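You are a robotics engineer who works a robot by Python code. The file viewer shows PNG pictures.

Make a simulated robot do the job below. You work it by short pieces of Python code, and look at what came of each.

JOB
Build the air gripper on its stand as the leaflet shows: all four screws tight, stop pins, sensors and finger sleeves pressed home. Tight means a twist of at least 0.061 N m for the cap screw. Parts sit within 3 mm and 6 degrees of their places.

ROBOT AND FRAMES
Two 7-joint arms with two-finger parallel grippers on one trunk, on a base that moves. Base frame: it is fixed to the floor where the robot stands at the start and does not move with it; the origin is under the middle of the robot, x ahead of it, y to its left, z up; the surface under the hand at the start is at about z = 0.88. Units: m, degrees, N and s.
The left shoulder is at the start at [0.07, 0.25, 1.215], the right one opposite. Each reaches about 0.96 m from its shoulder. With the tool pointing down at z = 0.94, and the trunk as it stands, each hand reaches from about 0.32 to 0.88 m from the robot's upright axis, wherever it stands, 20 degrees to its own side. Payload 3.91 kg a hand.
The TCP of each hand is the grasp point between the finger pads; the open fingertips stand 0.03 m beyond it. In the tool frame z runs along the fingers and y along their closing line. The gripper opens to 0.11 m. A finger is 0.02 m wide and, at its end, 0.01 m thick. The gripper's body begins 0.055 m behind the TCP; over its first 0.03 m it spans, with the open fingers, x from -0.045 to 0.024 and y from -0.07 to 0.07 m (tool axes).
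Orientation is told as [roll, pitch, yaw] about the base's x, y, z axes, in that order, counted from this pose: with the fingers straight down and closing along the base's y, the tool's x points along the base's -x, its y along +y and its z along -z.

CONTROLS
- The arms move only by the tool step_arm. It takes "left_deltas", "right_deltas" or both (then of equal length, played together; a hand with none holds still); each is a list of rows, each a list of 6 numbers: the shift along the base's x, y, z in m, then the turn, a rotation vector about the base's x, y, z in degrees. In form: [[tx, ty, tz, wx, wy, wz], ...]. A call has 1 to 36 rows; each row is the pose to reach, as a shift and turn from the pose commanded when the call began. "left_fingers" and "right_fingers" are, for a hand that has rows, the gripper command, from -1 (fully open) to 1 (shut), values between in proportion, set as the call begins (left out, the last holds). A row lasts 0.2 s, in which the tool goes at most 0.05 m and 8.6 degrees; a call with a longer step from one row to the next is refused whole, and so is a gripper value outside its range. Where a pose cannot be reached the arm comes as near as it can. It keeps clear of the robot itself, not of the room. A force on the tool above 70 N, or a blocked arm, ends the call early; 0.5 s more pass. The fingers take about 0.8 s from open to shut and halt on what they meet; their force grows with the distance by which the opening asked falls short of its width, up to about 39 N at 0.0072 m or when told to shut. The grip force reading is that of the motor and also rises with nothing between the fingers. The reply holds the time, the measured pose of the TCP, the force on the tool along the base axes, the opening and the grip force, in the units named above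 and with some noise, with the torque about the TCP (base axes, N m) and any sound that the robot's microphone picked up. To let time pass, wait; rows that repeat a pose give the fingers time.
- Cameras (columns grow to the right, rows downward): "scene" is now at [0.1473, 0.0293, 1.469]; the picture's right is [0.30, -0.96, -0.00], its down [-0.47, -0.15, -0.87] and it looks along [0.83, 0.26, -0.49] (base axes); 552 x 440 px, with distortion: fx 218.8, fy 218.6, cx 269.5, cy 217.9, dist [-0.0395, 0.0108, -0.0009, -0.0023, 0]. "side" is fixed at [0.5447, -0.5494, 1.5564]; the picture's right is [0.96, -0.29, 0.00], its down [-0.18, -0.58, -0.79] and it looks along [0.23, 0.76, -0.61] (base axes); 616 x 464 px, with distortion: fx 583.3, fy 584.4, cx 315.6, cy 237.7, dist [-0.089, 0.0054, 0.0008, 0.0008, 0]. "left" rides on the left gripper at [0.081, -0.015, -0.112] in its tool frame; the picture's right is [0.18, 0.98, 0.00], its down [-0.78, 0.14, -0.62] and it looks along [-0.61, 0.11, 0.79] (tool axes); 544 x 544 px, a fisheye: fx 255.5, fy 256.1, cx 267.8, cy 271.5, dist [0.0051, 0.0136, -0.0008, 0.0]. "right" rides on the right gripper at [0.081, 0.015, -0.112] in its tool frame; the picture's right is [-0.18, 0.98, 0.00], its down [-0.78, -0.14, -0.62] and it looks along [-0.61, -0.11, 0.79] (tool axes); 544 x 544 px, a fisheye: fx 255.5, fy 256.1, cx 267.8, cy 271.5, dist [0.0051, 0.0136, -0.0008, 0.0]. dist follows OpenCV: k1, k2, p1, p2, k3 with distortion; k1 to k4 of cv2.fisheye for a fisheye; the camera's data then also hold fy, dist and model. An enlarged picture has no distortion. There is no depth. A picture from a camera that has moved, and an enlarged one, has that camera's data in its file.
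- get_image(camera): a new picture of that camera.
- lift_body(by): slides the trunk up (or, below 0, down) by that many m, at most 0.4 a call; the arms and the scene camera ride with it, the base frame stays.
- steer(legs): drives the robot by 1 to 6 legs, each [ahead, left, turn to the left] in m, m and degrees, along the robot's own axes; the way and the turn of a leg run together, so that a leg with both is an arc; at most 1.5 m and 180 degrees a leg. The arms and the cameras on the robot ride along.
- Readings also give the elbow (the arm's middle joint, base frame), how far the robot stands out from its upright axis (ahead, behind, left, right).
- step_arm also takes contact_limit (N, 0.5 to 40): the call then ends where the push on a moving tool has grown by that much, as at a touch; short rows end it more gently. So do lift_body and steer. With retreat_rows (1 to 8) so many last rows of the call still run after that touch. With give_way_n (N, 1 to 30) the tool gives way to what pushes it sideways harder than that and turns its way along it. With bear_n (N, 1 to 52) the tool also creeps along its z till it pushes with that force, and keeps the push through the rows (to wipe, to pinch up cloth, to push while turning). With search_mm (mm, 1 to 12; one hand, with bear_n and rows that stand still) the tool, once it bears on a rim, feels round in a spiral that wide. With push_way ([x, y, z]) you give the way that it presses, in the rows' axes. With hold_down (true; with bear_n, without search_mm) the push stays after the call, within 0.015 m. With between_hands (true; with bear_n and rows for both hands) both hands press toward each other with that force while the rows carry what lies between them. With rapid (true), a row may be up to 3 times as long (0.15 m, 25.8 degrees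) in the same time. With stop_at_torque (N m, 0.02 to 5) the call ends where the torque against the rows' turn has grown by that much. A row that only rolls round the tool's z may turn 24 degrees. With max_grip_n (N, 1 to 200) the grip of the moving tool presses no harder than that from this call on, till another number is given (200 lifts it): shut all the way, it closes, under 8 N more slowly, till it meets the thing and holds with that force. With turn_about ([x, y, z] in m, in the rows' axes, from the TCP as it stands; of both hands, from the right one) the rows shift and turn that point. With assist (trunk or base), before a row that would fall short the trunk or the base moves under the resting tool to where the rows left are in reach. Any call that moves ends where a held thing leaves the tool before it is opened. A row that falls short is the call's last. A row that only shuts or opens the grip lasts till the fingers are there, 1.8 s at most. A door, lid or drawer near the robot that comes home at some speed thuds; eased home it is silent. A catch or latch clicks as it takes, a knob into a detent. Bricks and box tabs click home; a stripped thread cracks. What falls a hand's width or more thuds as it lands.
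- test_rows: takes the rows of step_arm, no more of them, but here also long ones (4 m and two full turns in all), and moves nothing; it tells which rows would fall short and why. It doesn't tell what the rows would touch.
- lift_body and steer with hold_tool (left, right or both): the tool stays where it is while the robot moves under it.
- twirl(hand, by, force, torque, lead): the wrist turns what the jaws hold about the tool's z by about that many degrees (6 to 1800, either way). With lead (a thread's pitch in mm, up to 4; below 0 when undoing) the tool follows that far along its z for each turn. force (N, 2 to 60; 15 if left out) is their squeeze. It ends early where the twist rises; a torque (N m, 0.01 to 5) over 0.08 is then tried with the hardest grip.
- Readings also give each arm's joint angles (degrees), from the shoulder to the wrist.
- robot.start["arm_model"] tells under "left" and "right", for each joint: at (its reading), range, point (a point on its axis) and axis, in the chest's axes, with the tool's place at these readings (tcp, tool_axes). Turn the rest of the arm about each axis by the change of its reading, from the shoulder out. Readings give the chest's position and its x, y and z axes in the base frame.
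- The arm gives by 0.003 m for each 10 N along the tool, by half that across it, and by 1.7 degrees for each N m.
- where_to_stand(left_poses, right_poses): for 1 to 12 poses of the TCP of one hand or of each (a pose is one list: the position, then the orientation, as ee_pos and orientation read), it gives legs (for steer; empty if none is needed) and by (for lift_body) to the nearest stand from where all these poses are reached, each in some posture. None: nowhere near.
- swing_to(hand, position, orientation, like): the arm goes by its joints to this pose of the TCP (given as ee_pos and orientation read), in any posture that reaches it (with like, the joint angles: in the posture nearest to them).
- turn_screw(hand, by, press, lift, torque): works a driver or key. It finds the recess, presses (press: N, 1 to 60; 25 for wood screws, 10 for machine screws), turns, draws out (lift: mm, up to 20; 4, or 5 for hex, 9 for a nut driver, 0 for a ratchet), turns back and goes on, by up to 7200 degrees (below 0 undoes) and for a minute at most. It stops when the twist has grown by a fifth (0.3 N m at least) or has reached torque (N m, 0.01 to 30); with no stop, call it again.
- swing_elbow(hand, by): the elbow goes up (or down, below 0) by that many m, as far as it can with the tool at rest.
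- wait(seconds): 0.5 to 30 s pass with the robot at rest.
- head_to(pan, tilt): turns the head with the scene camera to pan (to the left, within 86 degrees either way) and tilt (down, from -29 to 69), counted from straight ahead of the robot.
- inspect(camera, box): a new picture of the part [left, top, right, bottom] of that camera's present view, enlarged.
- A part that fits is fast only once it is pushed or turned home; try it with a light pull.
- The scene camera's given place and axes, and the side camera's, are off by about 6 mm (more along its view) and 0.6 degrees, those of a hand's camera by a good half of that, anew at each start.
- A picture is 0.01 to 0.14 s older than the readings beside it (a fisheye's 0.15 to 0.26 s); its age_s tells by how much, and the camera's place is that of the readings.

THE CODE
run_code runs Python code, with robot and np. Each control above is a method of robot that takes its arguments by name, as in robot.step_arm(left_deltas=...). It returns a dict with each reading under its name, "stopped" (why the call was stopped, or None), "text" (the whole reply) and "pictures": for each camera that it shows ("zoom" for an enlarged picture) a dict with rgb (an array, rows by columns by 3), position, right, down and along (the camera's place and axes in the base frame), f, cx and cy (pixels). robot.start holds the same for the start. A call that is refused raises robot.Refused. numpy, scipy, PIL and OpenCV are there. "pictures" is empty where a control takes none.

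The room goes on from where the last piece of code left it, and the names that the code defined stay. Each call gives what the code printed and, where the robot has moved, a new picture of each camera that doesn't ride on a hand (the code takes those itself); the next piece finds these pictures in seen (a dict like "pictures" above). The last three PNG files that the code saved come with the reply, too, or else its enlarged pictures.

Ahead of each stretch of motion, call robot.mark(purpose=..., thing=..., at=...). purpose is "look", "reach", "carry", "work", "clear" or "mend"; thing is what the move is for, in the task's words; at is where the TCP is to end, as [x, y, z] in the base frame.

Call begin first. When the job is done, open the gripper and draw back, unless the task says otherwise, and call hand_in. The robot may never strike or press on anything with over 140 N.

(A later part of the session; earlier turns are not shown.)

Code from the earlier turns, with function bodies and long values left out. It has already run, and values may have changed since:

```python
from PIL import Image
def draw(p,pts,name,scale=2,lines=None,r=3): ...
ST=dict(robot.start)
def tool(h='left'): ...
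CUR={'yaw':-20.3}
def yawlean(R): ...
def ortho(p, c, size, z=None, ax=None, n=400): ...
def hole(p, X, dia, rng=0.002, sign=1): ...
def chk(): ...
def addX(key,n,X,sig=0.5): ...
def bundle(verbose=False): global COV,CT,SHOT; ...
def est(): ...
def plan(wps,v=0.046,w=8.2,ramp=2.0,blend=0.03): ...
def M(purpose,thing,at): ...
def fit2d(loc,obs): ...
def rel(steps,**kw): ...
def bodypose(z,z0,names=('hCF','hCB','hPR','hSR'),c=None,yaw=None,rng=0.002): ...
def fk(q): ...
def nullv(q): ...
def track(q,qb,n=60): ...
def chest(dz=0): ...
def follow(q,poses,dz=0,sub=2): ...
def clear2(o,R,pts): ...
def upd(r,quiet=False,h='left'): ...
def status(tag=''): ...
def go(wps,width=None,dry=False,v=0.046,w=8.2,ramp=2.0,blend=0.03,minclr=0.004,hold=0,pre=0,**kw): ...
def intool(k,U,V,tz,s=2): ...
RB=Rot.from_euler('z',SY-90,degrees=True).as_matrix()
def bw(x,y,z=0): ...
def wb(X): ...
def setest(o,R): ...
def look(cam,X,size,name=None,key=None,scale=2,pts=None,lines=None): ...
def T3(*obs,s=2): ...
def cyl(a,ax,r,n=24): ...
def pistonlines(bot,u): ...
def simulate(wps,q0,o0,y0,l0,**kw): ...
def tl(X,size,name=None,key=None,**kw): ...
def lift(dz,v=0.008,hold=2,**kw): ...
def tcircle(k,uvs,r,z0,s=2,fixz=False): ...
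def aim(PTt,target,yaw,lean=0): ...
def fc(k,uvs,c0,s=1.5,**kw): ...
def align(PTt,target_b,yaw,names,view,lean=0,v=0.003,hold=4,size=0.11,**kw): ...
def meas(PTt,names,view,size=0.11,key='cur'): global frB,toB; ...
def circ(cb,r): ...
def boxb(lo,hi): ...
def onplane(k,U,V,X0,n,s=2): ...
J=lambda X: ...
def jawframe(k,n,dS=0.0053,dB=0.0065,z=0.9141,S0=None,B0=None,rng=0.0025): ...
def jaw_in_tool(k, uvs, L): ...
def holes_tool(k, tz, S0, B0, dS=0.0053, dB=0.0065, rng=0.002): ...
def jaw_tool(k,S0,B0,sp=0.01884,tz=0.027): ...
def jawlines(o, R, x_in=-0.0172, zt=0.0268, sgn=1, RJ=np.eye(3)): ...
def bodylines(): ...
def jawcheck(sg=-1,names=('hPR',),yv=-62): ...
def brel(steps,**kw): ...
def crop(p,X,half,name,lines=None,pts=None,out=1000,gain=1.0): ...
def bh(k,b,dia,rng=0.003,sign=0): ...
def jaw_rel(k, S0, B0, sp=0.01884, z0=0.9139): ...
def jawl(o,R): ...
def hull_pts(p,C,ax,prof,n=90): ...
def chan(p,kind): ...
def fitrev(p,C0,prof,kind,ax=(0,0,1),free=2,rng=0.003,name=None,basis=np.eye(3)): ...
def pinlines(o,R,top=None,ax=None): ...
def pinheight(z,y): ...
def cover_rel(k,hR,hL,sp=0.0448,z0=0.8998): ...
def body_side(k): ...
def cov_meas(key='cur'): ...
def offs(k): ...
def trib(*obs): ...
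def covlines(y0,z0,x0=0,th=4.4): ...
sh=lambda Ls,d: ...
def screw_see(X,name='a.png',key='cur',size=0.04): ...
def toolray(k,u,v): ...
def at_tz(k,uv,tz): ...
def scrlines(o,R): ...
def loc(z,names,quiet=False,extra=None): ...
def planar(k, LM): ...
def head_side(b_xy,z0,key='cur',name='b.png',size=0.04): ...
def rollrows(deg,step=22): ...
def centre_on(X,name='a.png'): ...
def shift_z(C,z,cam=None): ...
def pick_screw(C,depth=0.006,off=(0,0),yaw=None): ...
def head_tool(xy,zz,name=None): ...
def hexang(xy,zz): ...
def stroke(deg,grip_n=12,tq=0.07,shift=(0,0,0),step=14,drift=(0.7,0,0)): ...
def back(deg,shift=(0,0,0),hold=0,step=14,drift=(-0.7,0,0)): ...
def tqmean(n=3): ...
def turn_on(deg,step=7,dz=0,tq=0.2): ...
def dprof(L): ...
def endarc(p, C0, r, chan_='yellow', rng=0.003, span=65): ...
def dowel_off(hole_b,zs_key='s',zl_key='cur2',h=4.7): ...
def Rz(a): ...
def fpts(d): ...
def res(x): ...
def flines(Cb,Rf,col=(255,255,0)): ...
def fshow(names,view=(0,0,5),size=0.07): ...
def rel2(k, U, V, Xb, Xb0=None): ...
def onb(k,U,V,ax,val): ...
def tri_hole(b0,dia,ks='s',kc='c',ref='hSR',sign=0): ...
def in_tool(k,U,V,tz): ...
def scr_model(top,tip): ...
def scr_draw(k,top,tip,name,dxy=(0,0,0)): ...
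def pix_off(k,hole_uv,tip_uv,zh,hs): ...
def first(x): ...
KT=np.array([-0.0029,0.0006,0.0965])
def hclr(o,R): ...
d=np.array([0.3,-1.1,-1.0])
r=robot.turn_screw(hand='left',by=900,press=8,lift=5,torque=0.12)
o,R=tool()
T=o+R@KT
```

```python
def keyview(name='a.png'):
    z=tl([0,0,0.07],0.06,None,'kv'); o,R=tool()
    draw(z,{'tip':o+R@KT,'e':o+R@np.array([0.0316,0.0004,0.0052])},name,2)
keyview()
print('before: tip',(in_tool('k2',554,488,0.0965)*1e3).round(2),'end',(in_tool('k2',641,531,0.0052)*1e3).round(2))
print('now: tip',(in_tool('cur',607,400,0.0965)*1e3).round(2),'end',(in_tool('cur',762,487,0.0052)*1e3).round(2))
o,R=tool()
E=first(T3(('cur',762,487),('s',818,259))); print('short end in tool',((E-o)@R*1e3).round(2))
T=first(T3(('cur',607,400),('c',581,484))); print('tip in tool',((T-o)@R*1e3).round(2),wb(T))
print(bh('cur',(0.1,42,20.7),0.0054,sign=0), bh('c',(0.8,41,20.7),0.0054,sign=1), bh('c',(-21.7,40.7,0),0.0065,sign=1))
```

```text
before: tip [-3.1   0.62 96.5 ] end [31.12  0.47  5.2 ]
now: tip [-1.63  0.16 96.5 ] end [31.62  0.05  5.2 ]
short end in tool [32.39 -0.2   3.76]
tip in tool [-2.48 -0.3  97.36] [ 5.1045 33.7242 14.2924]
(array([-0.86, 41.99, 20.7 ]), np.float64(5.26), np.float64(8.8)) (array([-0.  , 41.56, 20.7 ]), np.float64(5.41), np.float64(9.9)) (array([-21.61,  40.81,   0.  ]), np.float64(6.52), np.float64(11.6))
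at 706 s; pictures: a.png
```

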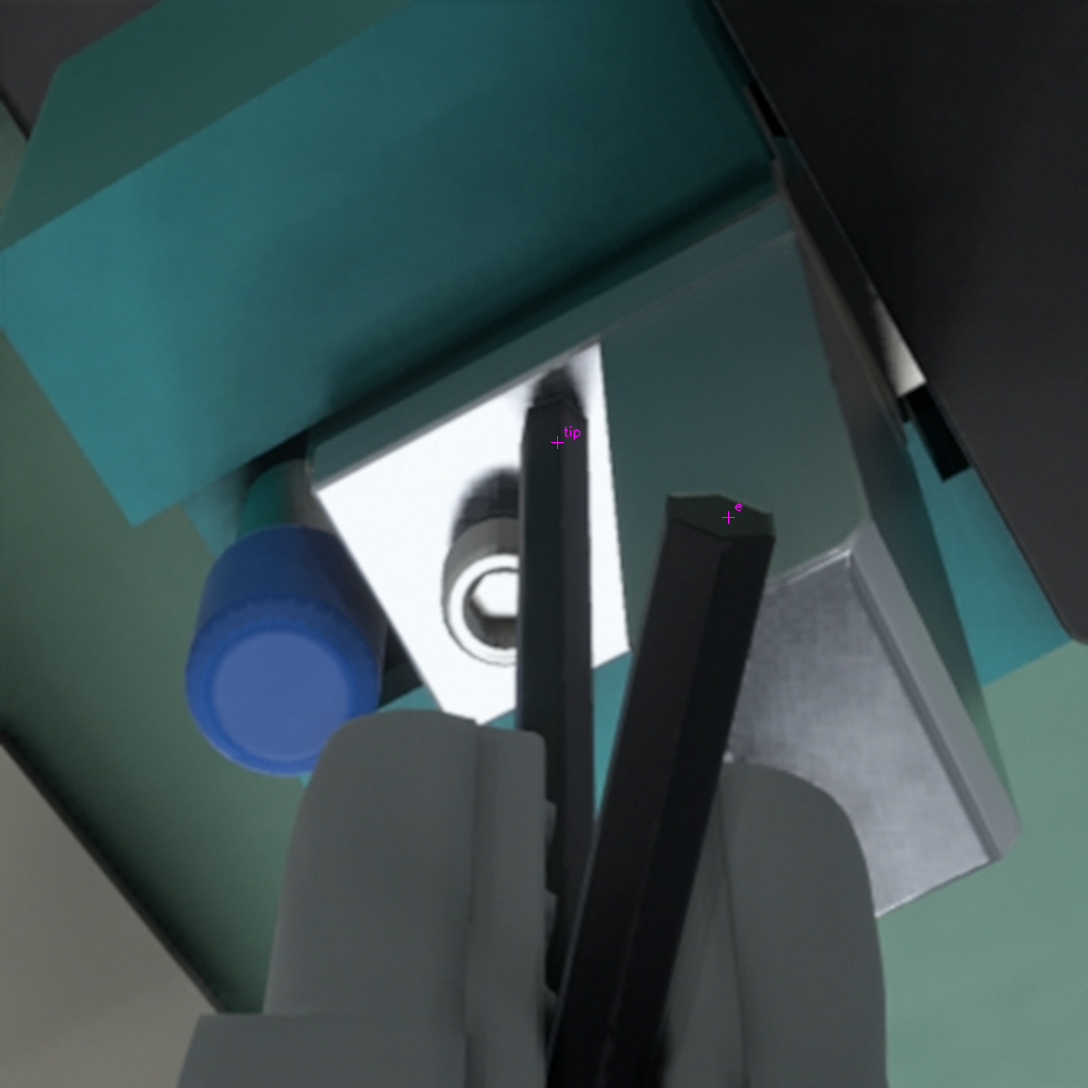

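```python
KT=np.array([-0.0017,0.0002,0.0967])
z=look('left',bw(-0.7,42.2,20),0.035,None,'cur')
ims=[]
for zz in (20.2,17.9):
    im,XX,g=ortho(z,bw(-0.86,42.0,zz),0.010,ax=[list(RB[:,0]),list(-RB[:,1])],n=500); ims.append(im)
Image.fromarray(np.hstack(ims).astype('uint8')).save('a.png')
zc=look('scene',bw(0,41.5,20),0.05,None,'c')
ims=[]
for b in ((0,41.56,20.2),):
    im,XX,g=ortho(zc,bw(*b),0.010,ax=[list(RB[:,0]),list(-RB[:,1])],n=500); ims.append(im)
Image.fromarray(np.hstack(ims).astype('uint8')).save('b.png')
```

```text
at 706 s; pictures: a.png, b.png
```

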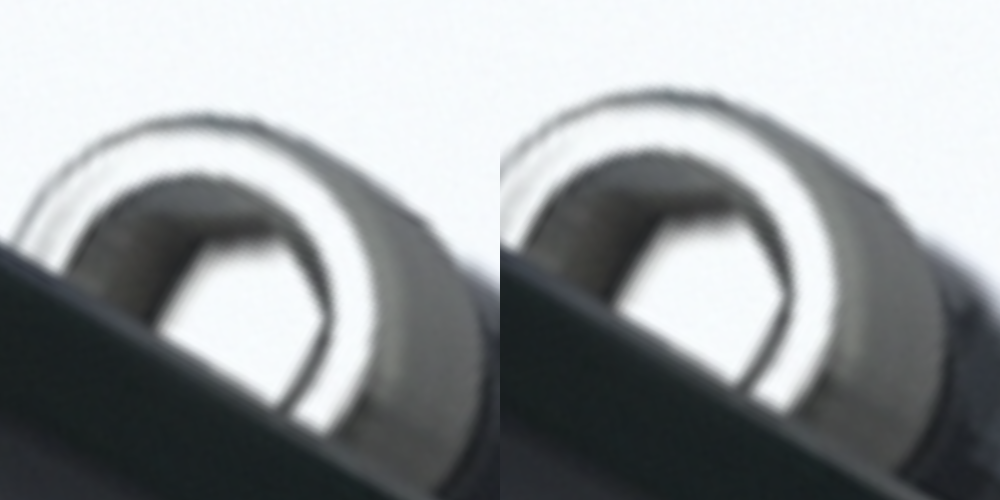

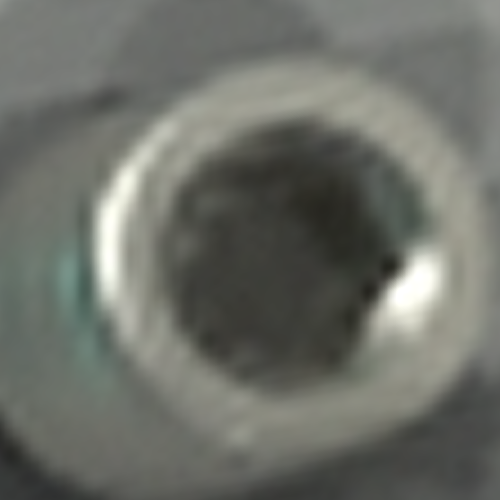

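```python
o,R=tool(); y,l=yawlean(R); T=o+R@KT; print(wb(T))
Y0=237.6
tgt=aim(KT,bw(0.0,42.4,26.5),Y0)
M('mend','left finger screw',tgt)
wps=[(o+RB@np.array([-0.4,1.0,12])*1e-3,y,l),(tgt+[0,0,0.001],Y0-30,0),(tgt,Y0,0)]
go(wps,v=0.006,w=8.2,ramp=2,blend=[0.002,0.001],hold=4)
def seekey(b,size=0.05):
    o,R=tool(); T=o+R@KT; print('tip',wb(T).round(2))
    pts={'tip':T,'s':bw(*b)}
    look('left',bw(b[0],b[1],b[2]+3),size,'a.png','cur',pts=pts)
    look('side',bw(b[0],b[1],b[2]+25),0.11,'b.png','s',pts=pts)
    look('scene',bw(b[0],b[1],b[2]+8),0.08,'c.png','c',pts=pts)
seekey((0,42.4,20.7))
```

```text
[ 5.3639 32.8659 14.9919]
t 710.0  | pos [0.5731 0.0607 1.103 ] F [-0.3, 0.6, 0.1] mean [0.23, -0.24, -0.21] T [0.0, -0.01, -0.01] w 0.0035 g 38.8
  tool [0.5732 0.0606 1.1011] tipz 1.0711 yaw 237.50 lean 0.22 side -0.20 clr [0.106 0.043 0.316] J [  75   59  -89  129 -103   86  148]
   miss mm [ 0.68  1.63 -1.52]
tip [ 0.1  43.91 24.99]
at 710 s; pictures: scene, side, a.png, b.png, c.png
```

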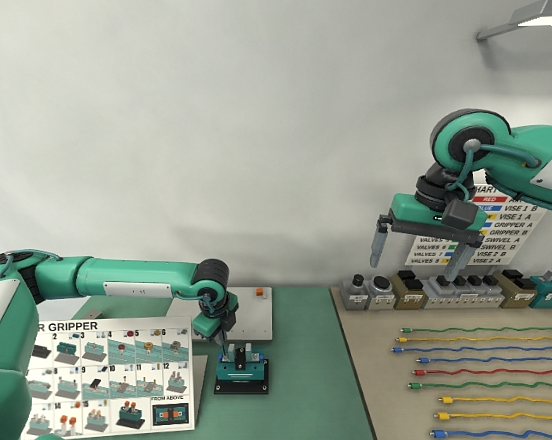

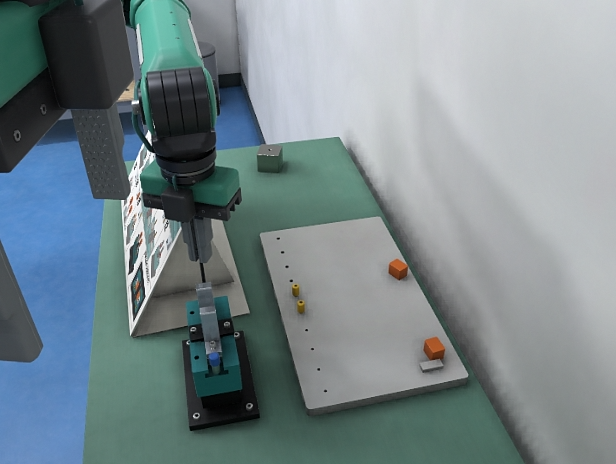

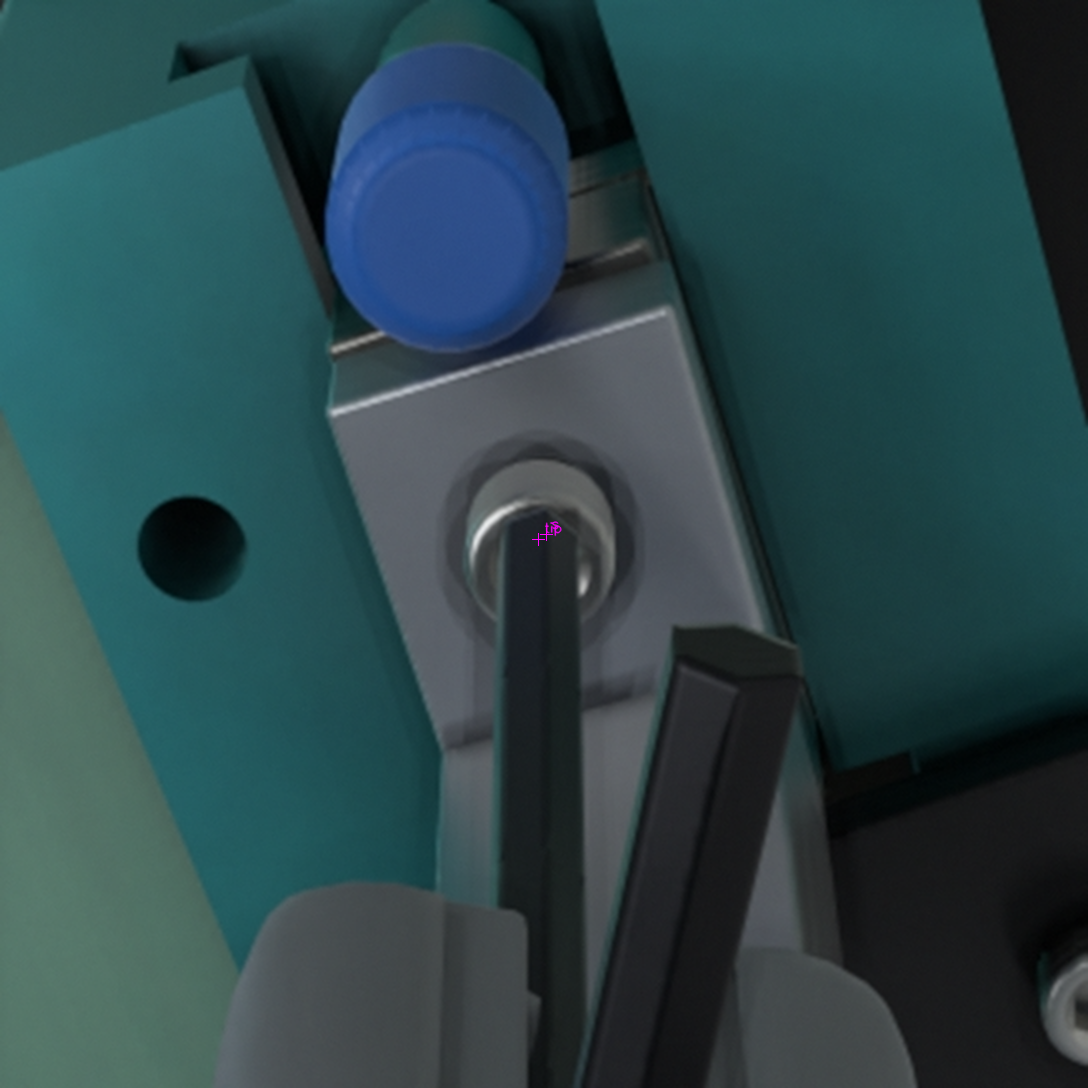

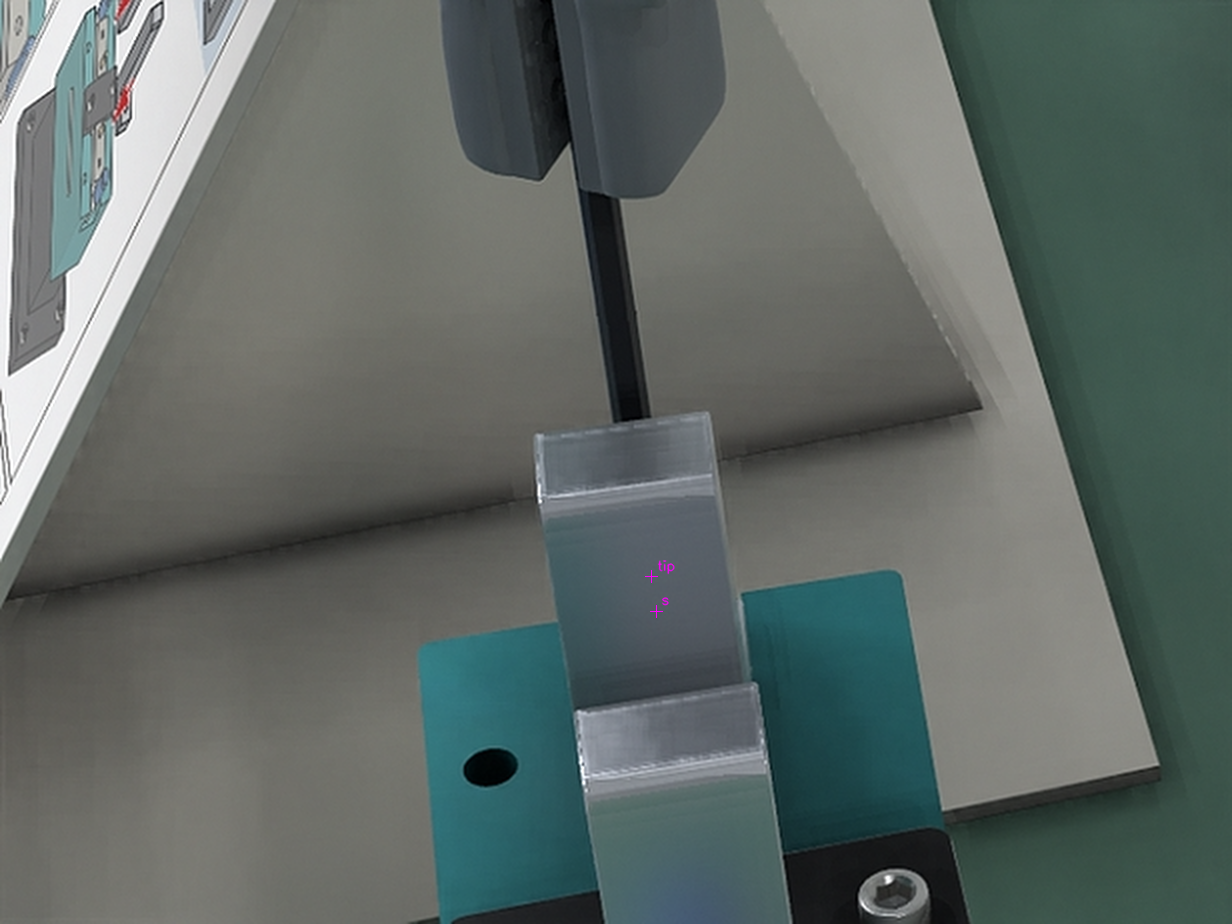

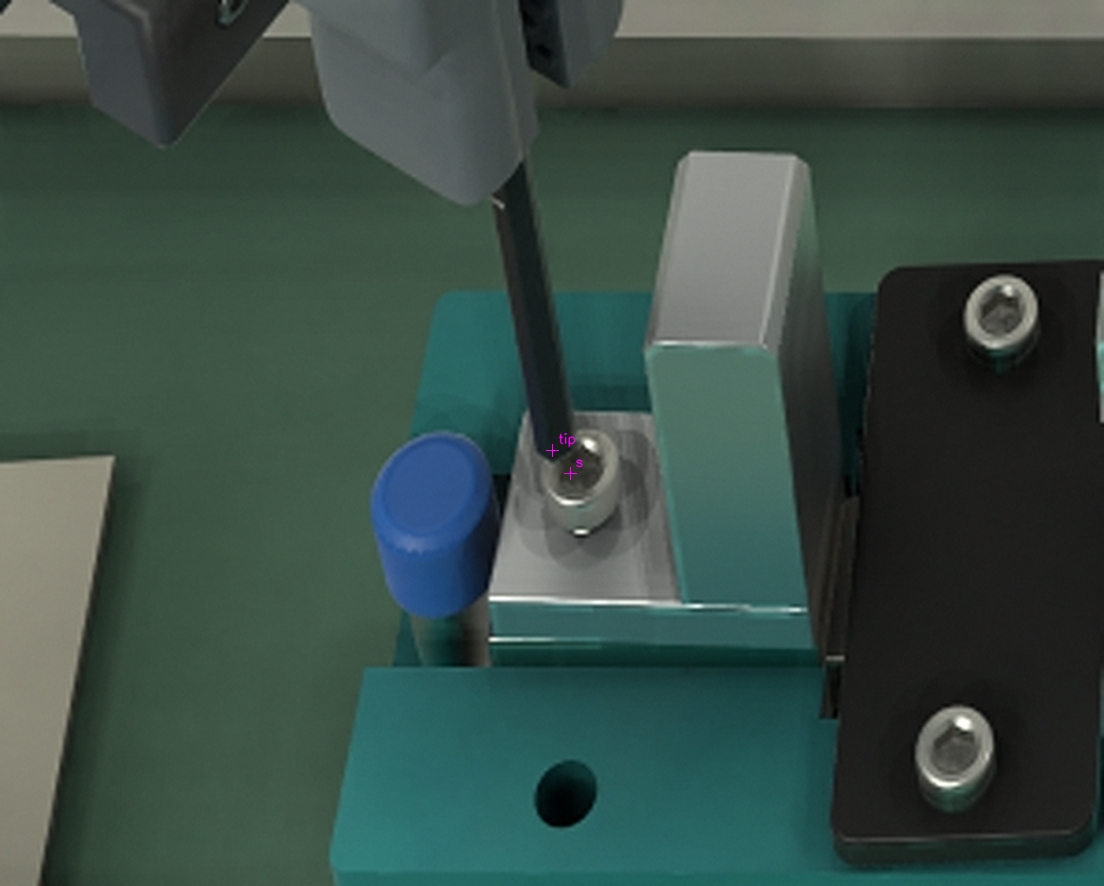

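```python
print(pix_off('cur',(541,565),(539,540),20.7,[3,4,5,6]))
print(pix_off('c',(581,469),(555,441),20.7,[3,4,5,6]))
for uv in ((600,195),(631,418)): print(onb('s',*uv,1,44.5).round(2))
for uv in ((535,434),(709,412)): print(onb('s',*uv,2,62.7).round(2))
print(bh('c',(0.8,41.3,20.7),0.0054,sign=1),bh('c',(0.8,41.3,20.4),0.008,sign=0), bh('c',(-21.7,40.7,0),0.0065,sign=1))
print(bh('cur',(0,42,20.4),0.008,sign=0), bh('cur',(22.4,41.9,0),0.0065,sign=1),bh('cur',(-22.4,41.9,0),0.0065,sign=1))
```

```text
[(3, array([0.74, 2.5 ])), (4, array([0.87, 2.88])), (5, array([1.  , 3.26])), (6, array([1.13, 3.63]))]
[(3, array([1.29, 2.77])), (4, array([0.75, 2.58])), (5, array([0.22, 2.39])), (6, array([-0.32,  2.21]))]
[ 0.96 44.5  84.04]
[ 0.57 44.5  49.83]
[-10.13  29.42  62.7 ]
[ 9.66 28.63 62.7 ]
(array([-0.08, 41.66, 20.7 ]), np.float64(5.43), np.float64(9.6)) (array([ 0.86, 41.54, 20.4 ]), np.float64(8.0), np.float64(5.9)) (array([-21.61,  40.9 ,   0.  ]), np.float64(6.52), np.float64(11.2))
(array([-0.25, 42.5 , 20.4 ]), np.float64(7.94), np.float64(6.3)) (array([19.57, 39.47,  0.  ]), np.float64(6.52), np.float64(0.9)) (array([-22.93,  40.46,   0.  ]), np.float64(6.44), np.float64(11.1))
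at 710 s; pictures: none, as the robot has not moved
```

```python
d=np.array([-0.75,-2.6,-1.8])
M('work','left finger screw',tool()[0]+RB@np.array([-0.75,-2.6,-7])*1e-3)
brel([d*[1,1,0.4],d,d,d,d])
seekey((0,42.4,20.7),0.035)
```

```text
t 711.1  | pos [0.5728 0.0577 1.1019] F [0.6, 0.9, -0.1] mean [-0.11, 0.2, -0.12] T [0.0, 0.02, 0.01] w 0.0035 g 38.8
  tool [0.5745 0.0567 1.1016] tipz 1.0716 yaw 237.54 lean 0.26 side -0.19 clr [0.107 0.047 0.315] J [  78   58  -91  129 -102   85  149]
tip [ 1.64 39.93 25.55]
at 711 s; pictures: scene, side, a.png, b.png, c.png
```

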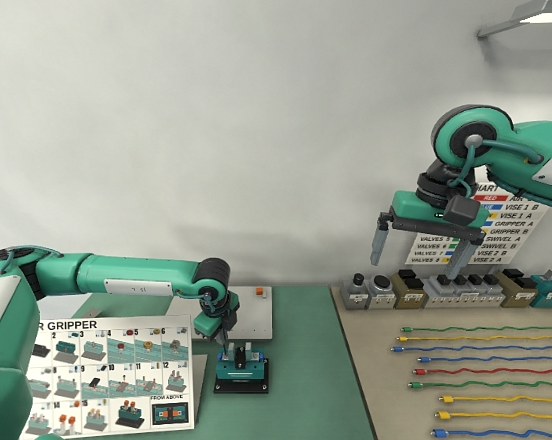

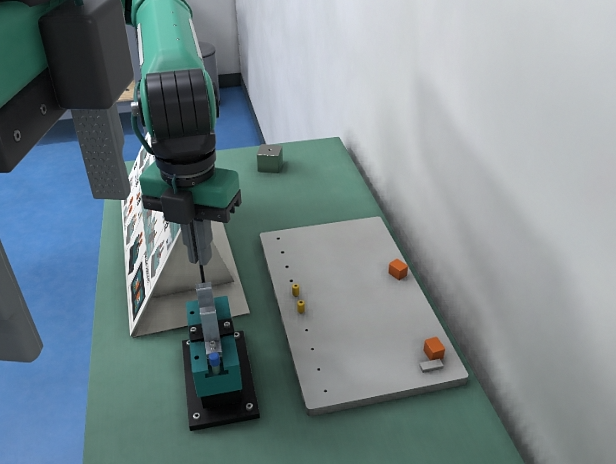

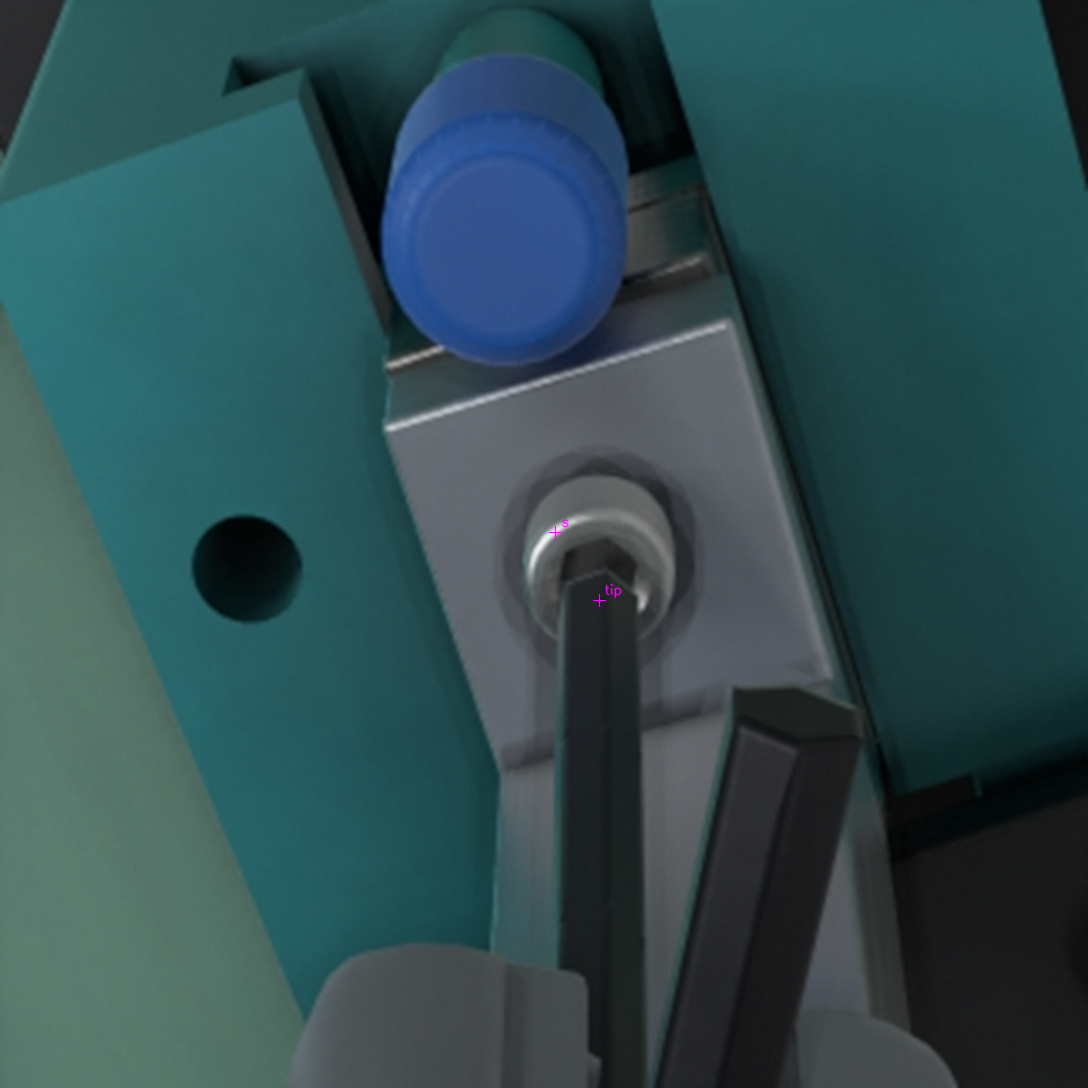

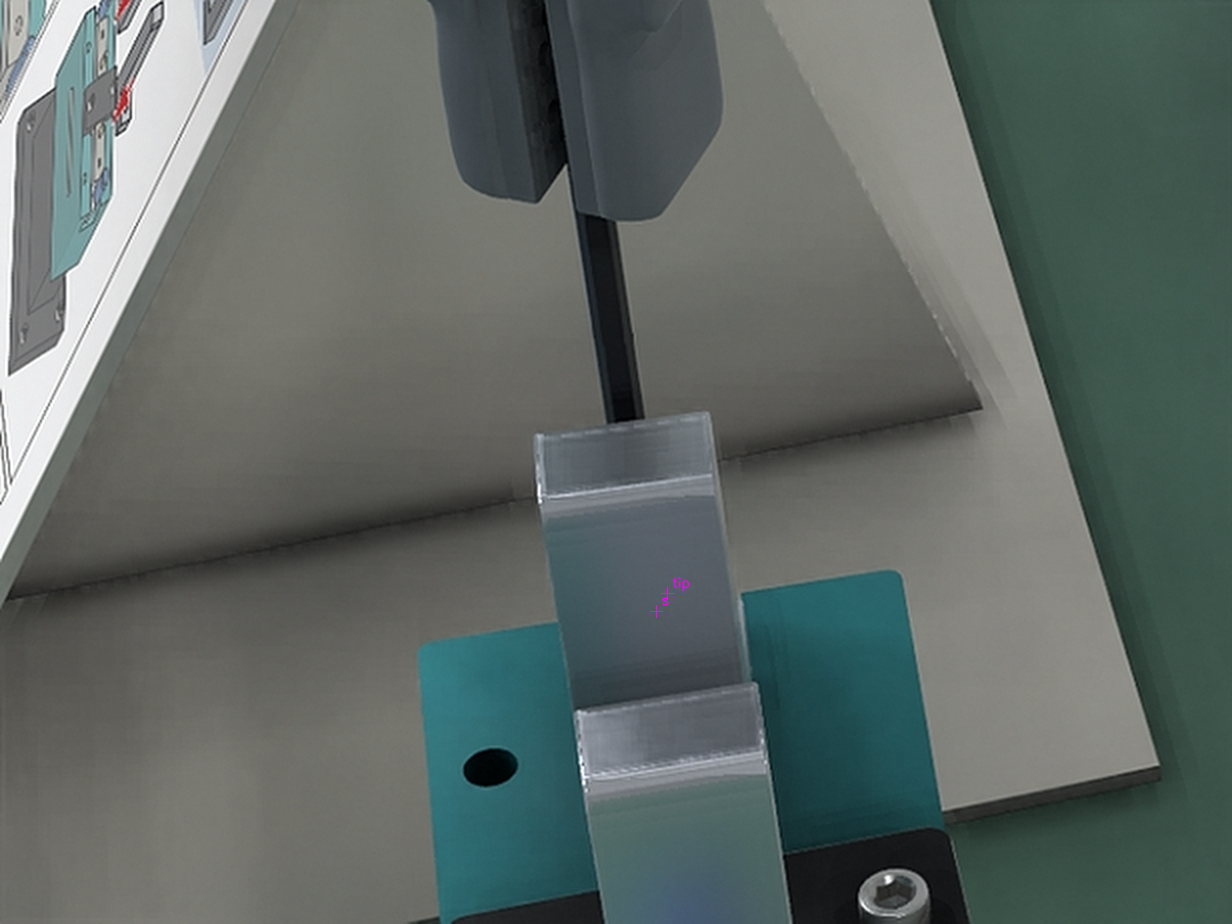

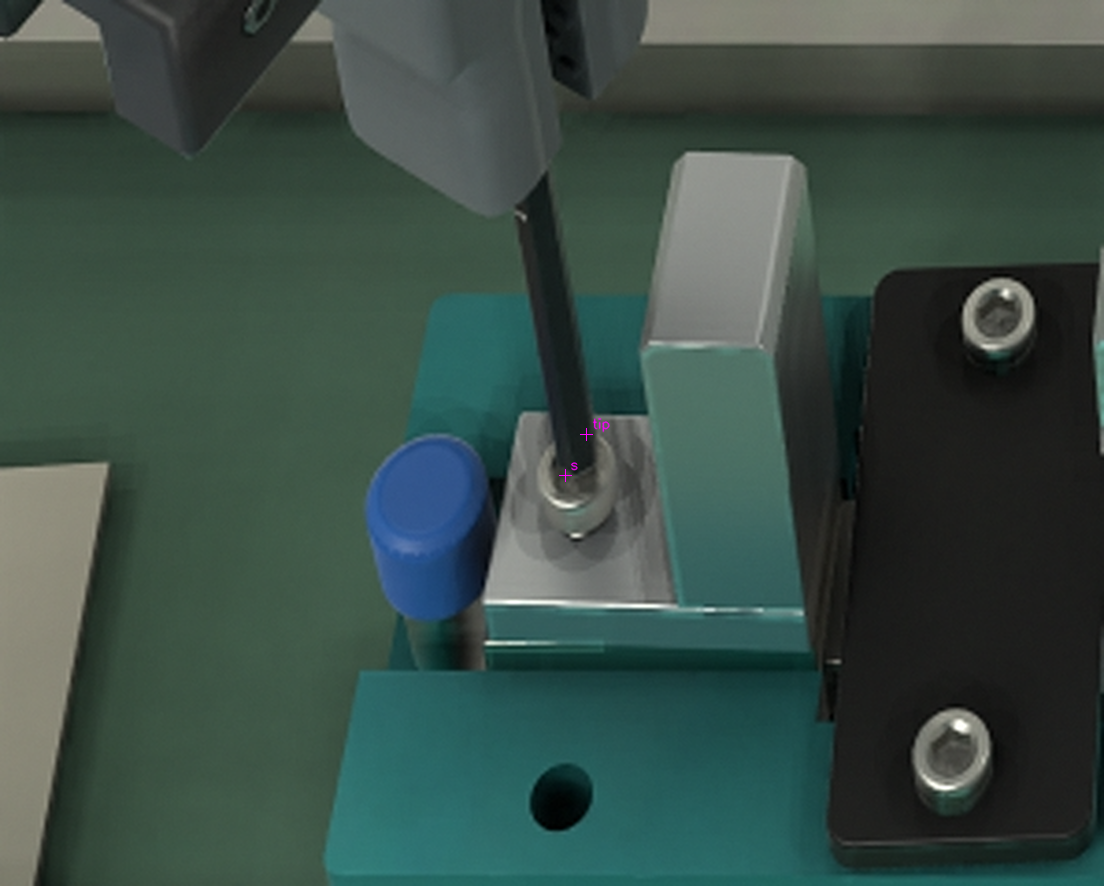

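```python
z0=np.array(ST['left_ee_pos'])
r=rel([[0,0,0]]*5,bear_n=4)
print('sank',((np.array(ST['left_ee_pos'])-z0)*1e3).round(1))
seekey((0,42.4,20.7),0.035)
```

```text
t 712.4  | pos [0.5717 0.0574 1.0963] F [0.2, 0.5, -0.2] mean [0.19, 0.34, 0.56] T [0.07, 0.02, -0.03] w 0.0035 g 38.8
  tool [0.5738 0.0573 1.0964] tipz 1.0664 yaw 237.58 lean 0.07 side -0.30 clr [0.103 0.046 0.316] J [  77   58  -91  129 -103   85  149]
sank [-1.1 -0.3 -5.6]
tip [ 0.89 40.86 20.34]
at 712 s; pictures: scene, side, a.png, b.png, c.png
```

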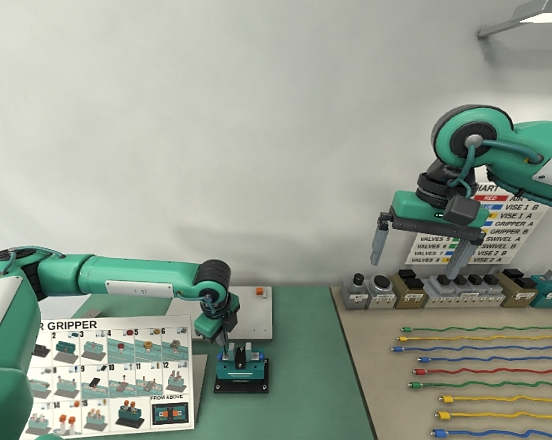

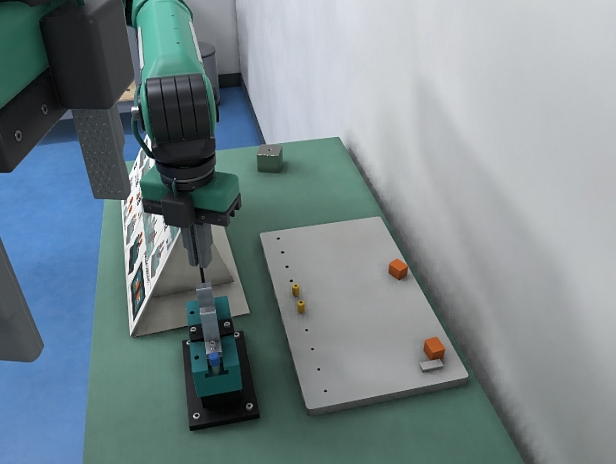

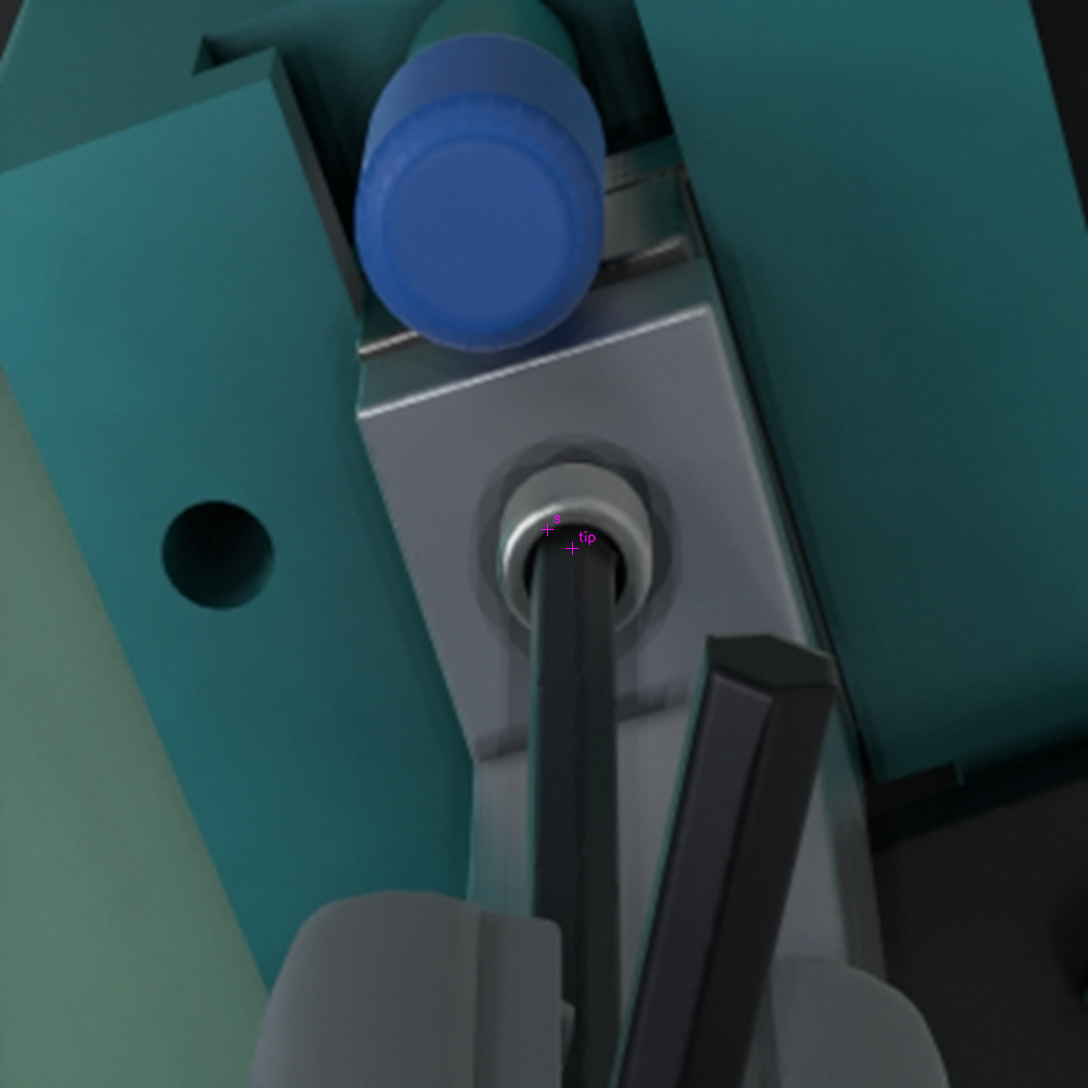

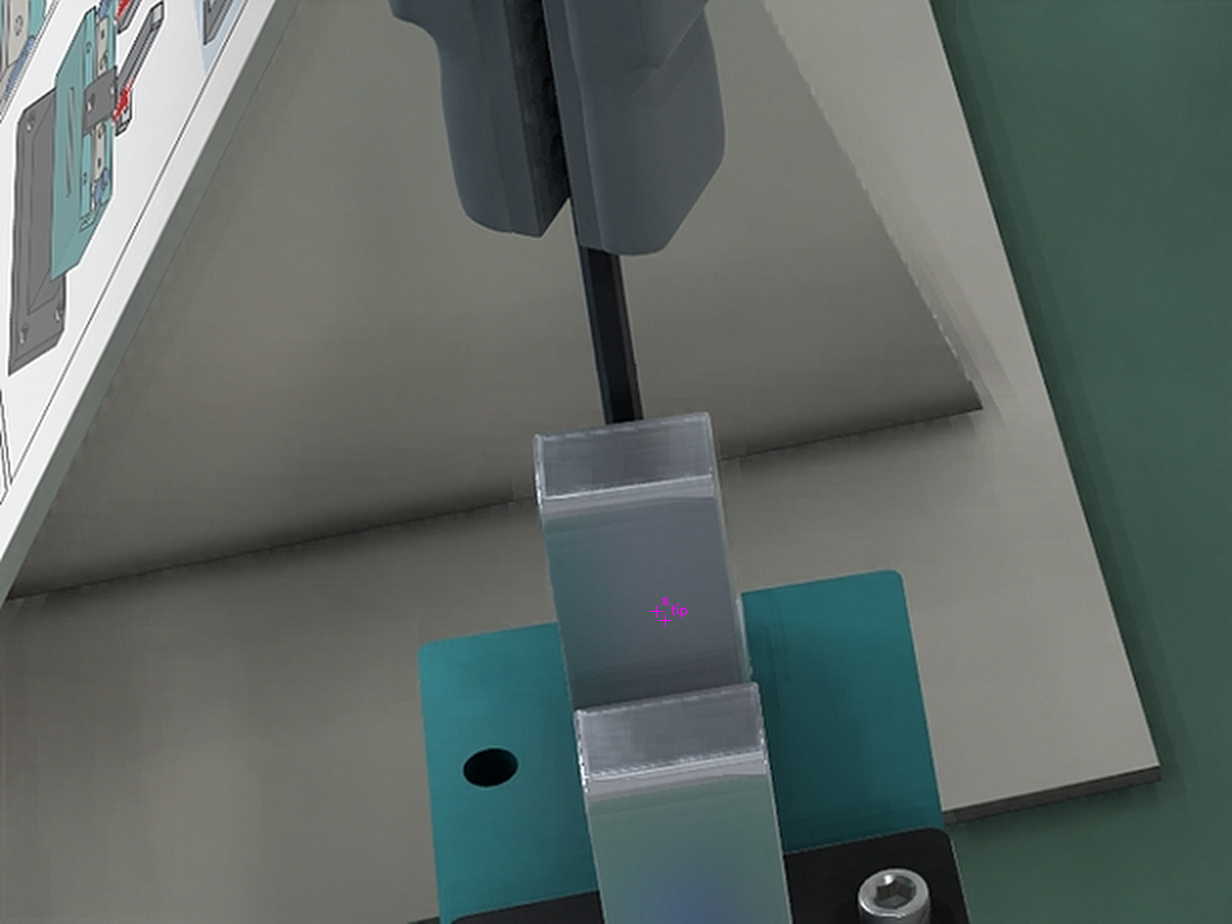

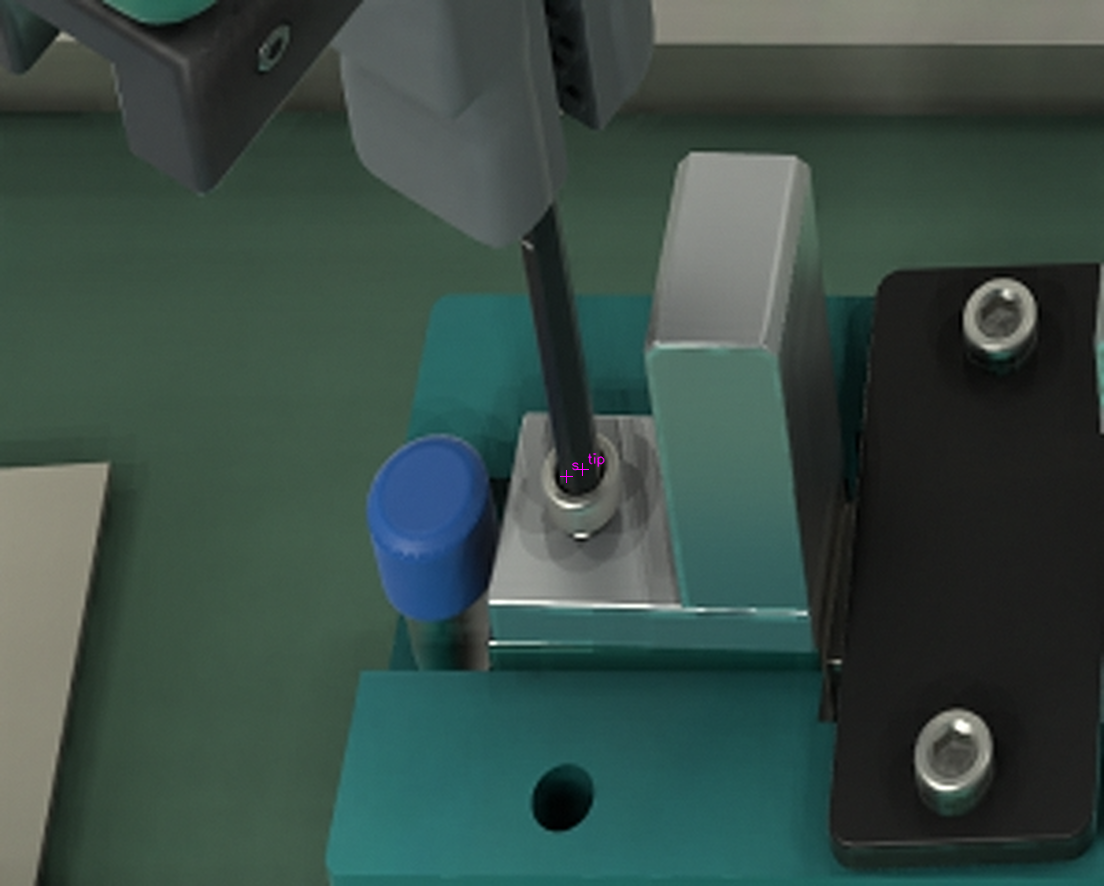

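```python
KA=np.array([-0.0014,0.0002,0.0967])
def prof(deg,step):
    n=int(np.ceil(abs(deg)/step))+1; t=np.arange(n)+.5; v=np.minimum(1,np.minimum(t,n-t)/1.0); return np.cumsum(v)/v.sum()
def kturn(deg,step=14,bear=3,tq=0.16,shift=(0,0,0)):
    o,R=tool(); s=RB@np.array(shift,float)*1e-3
    rows=[list(map(float,np.r_[s*u,0,0,-deg*u])) for u in prof(deg,step)]
    y0=CUR['yaw']
    r=upd(robot.step_arm(left_deltas=rows,turn_about=list(map(float,R@KA)),bear_n=bear,stop_at_torque=tq))
    if not r.get('stopped'): CUR['yaw']=y0-deg
    else: CUR['yaw']=ST['left_joint angles'][6]+87
    status(); return r
r=kturn(120)
seekey((0,42.2,20.5),0.035)
```

```text
t 714.8  | pos [0.5718 0.0549 1.0961] F [2.6, -0.7, 3.0] mean None T [-0.07, -0.16, -0.01] w 0.0035 g 38.9
  tool [0.5713 0.0535 1.095 ] tipz 1.0650 yaw 117.44 lean 0.00 side -0.37 clr [0.103 0.034 0.298] J [  79   58  -93  129 -103   84   30]
tip [-0.82 40.09 18.94]
at 715 s; pictures: scene, side, a.png, b.png, c.png
```

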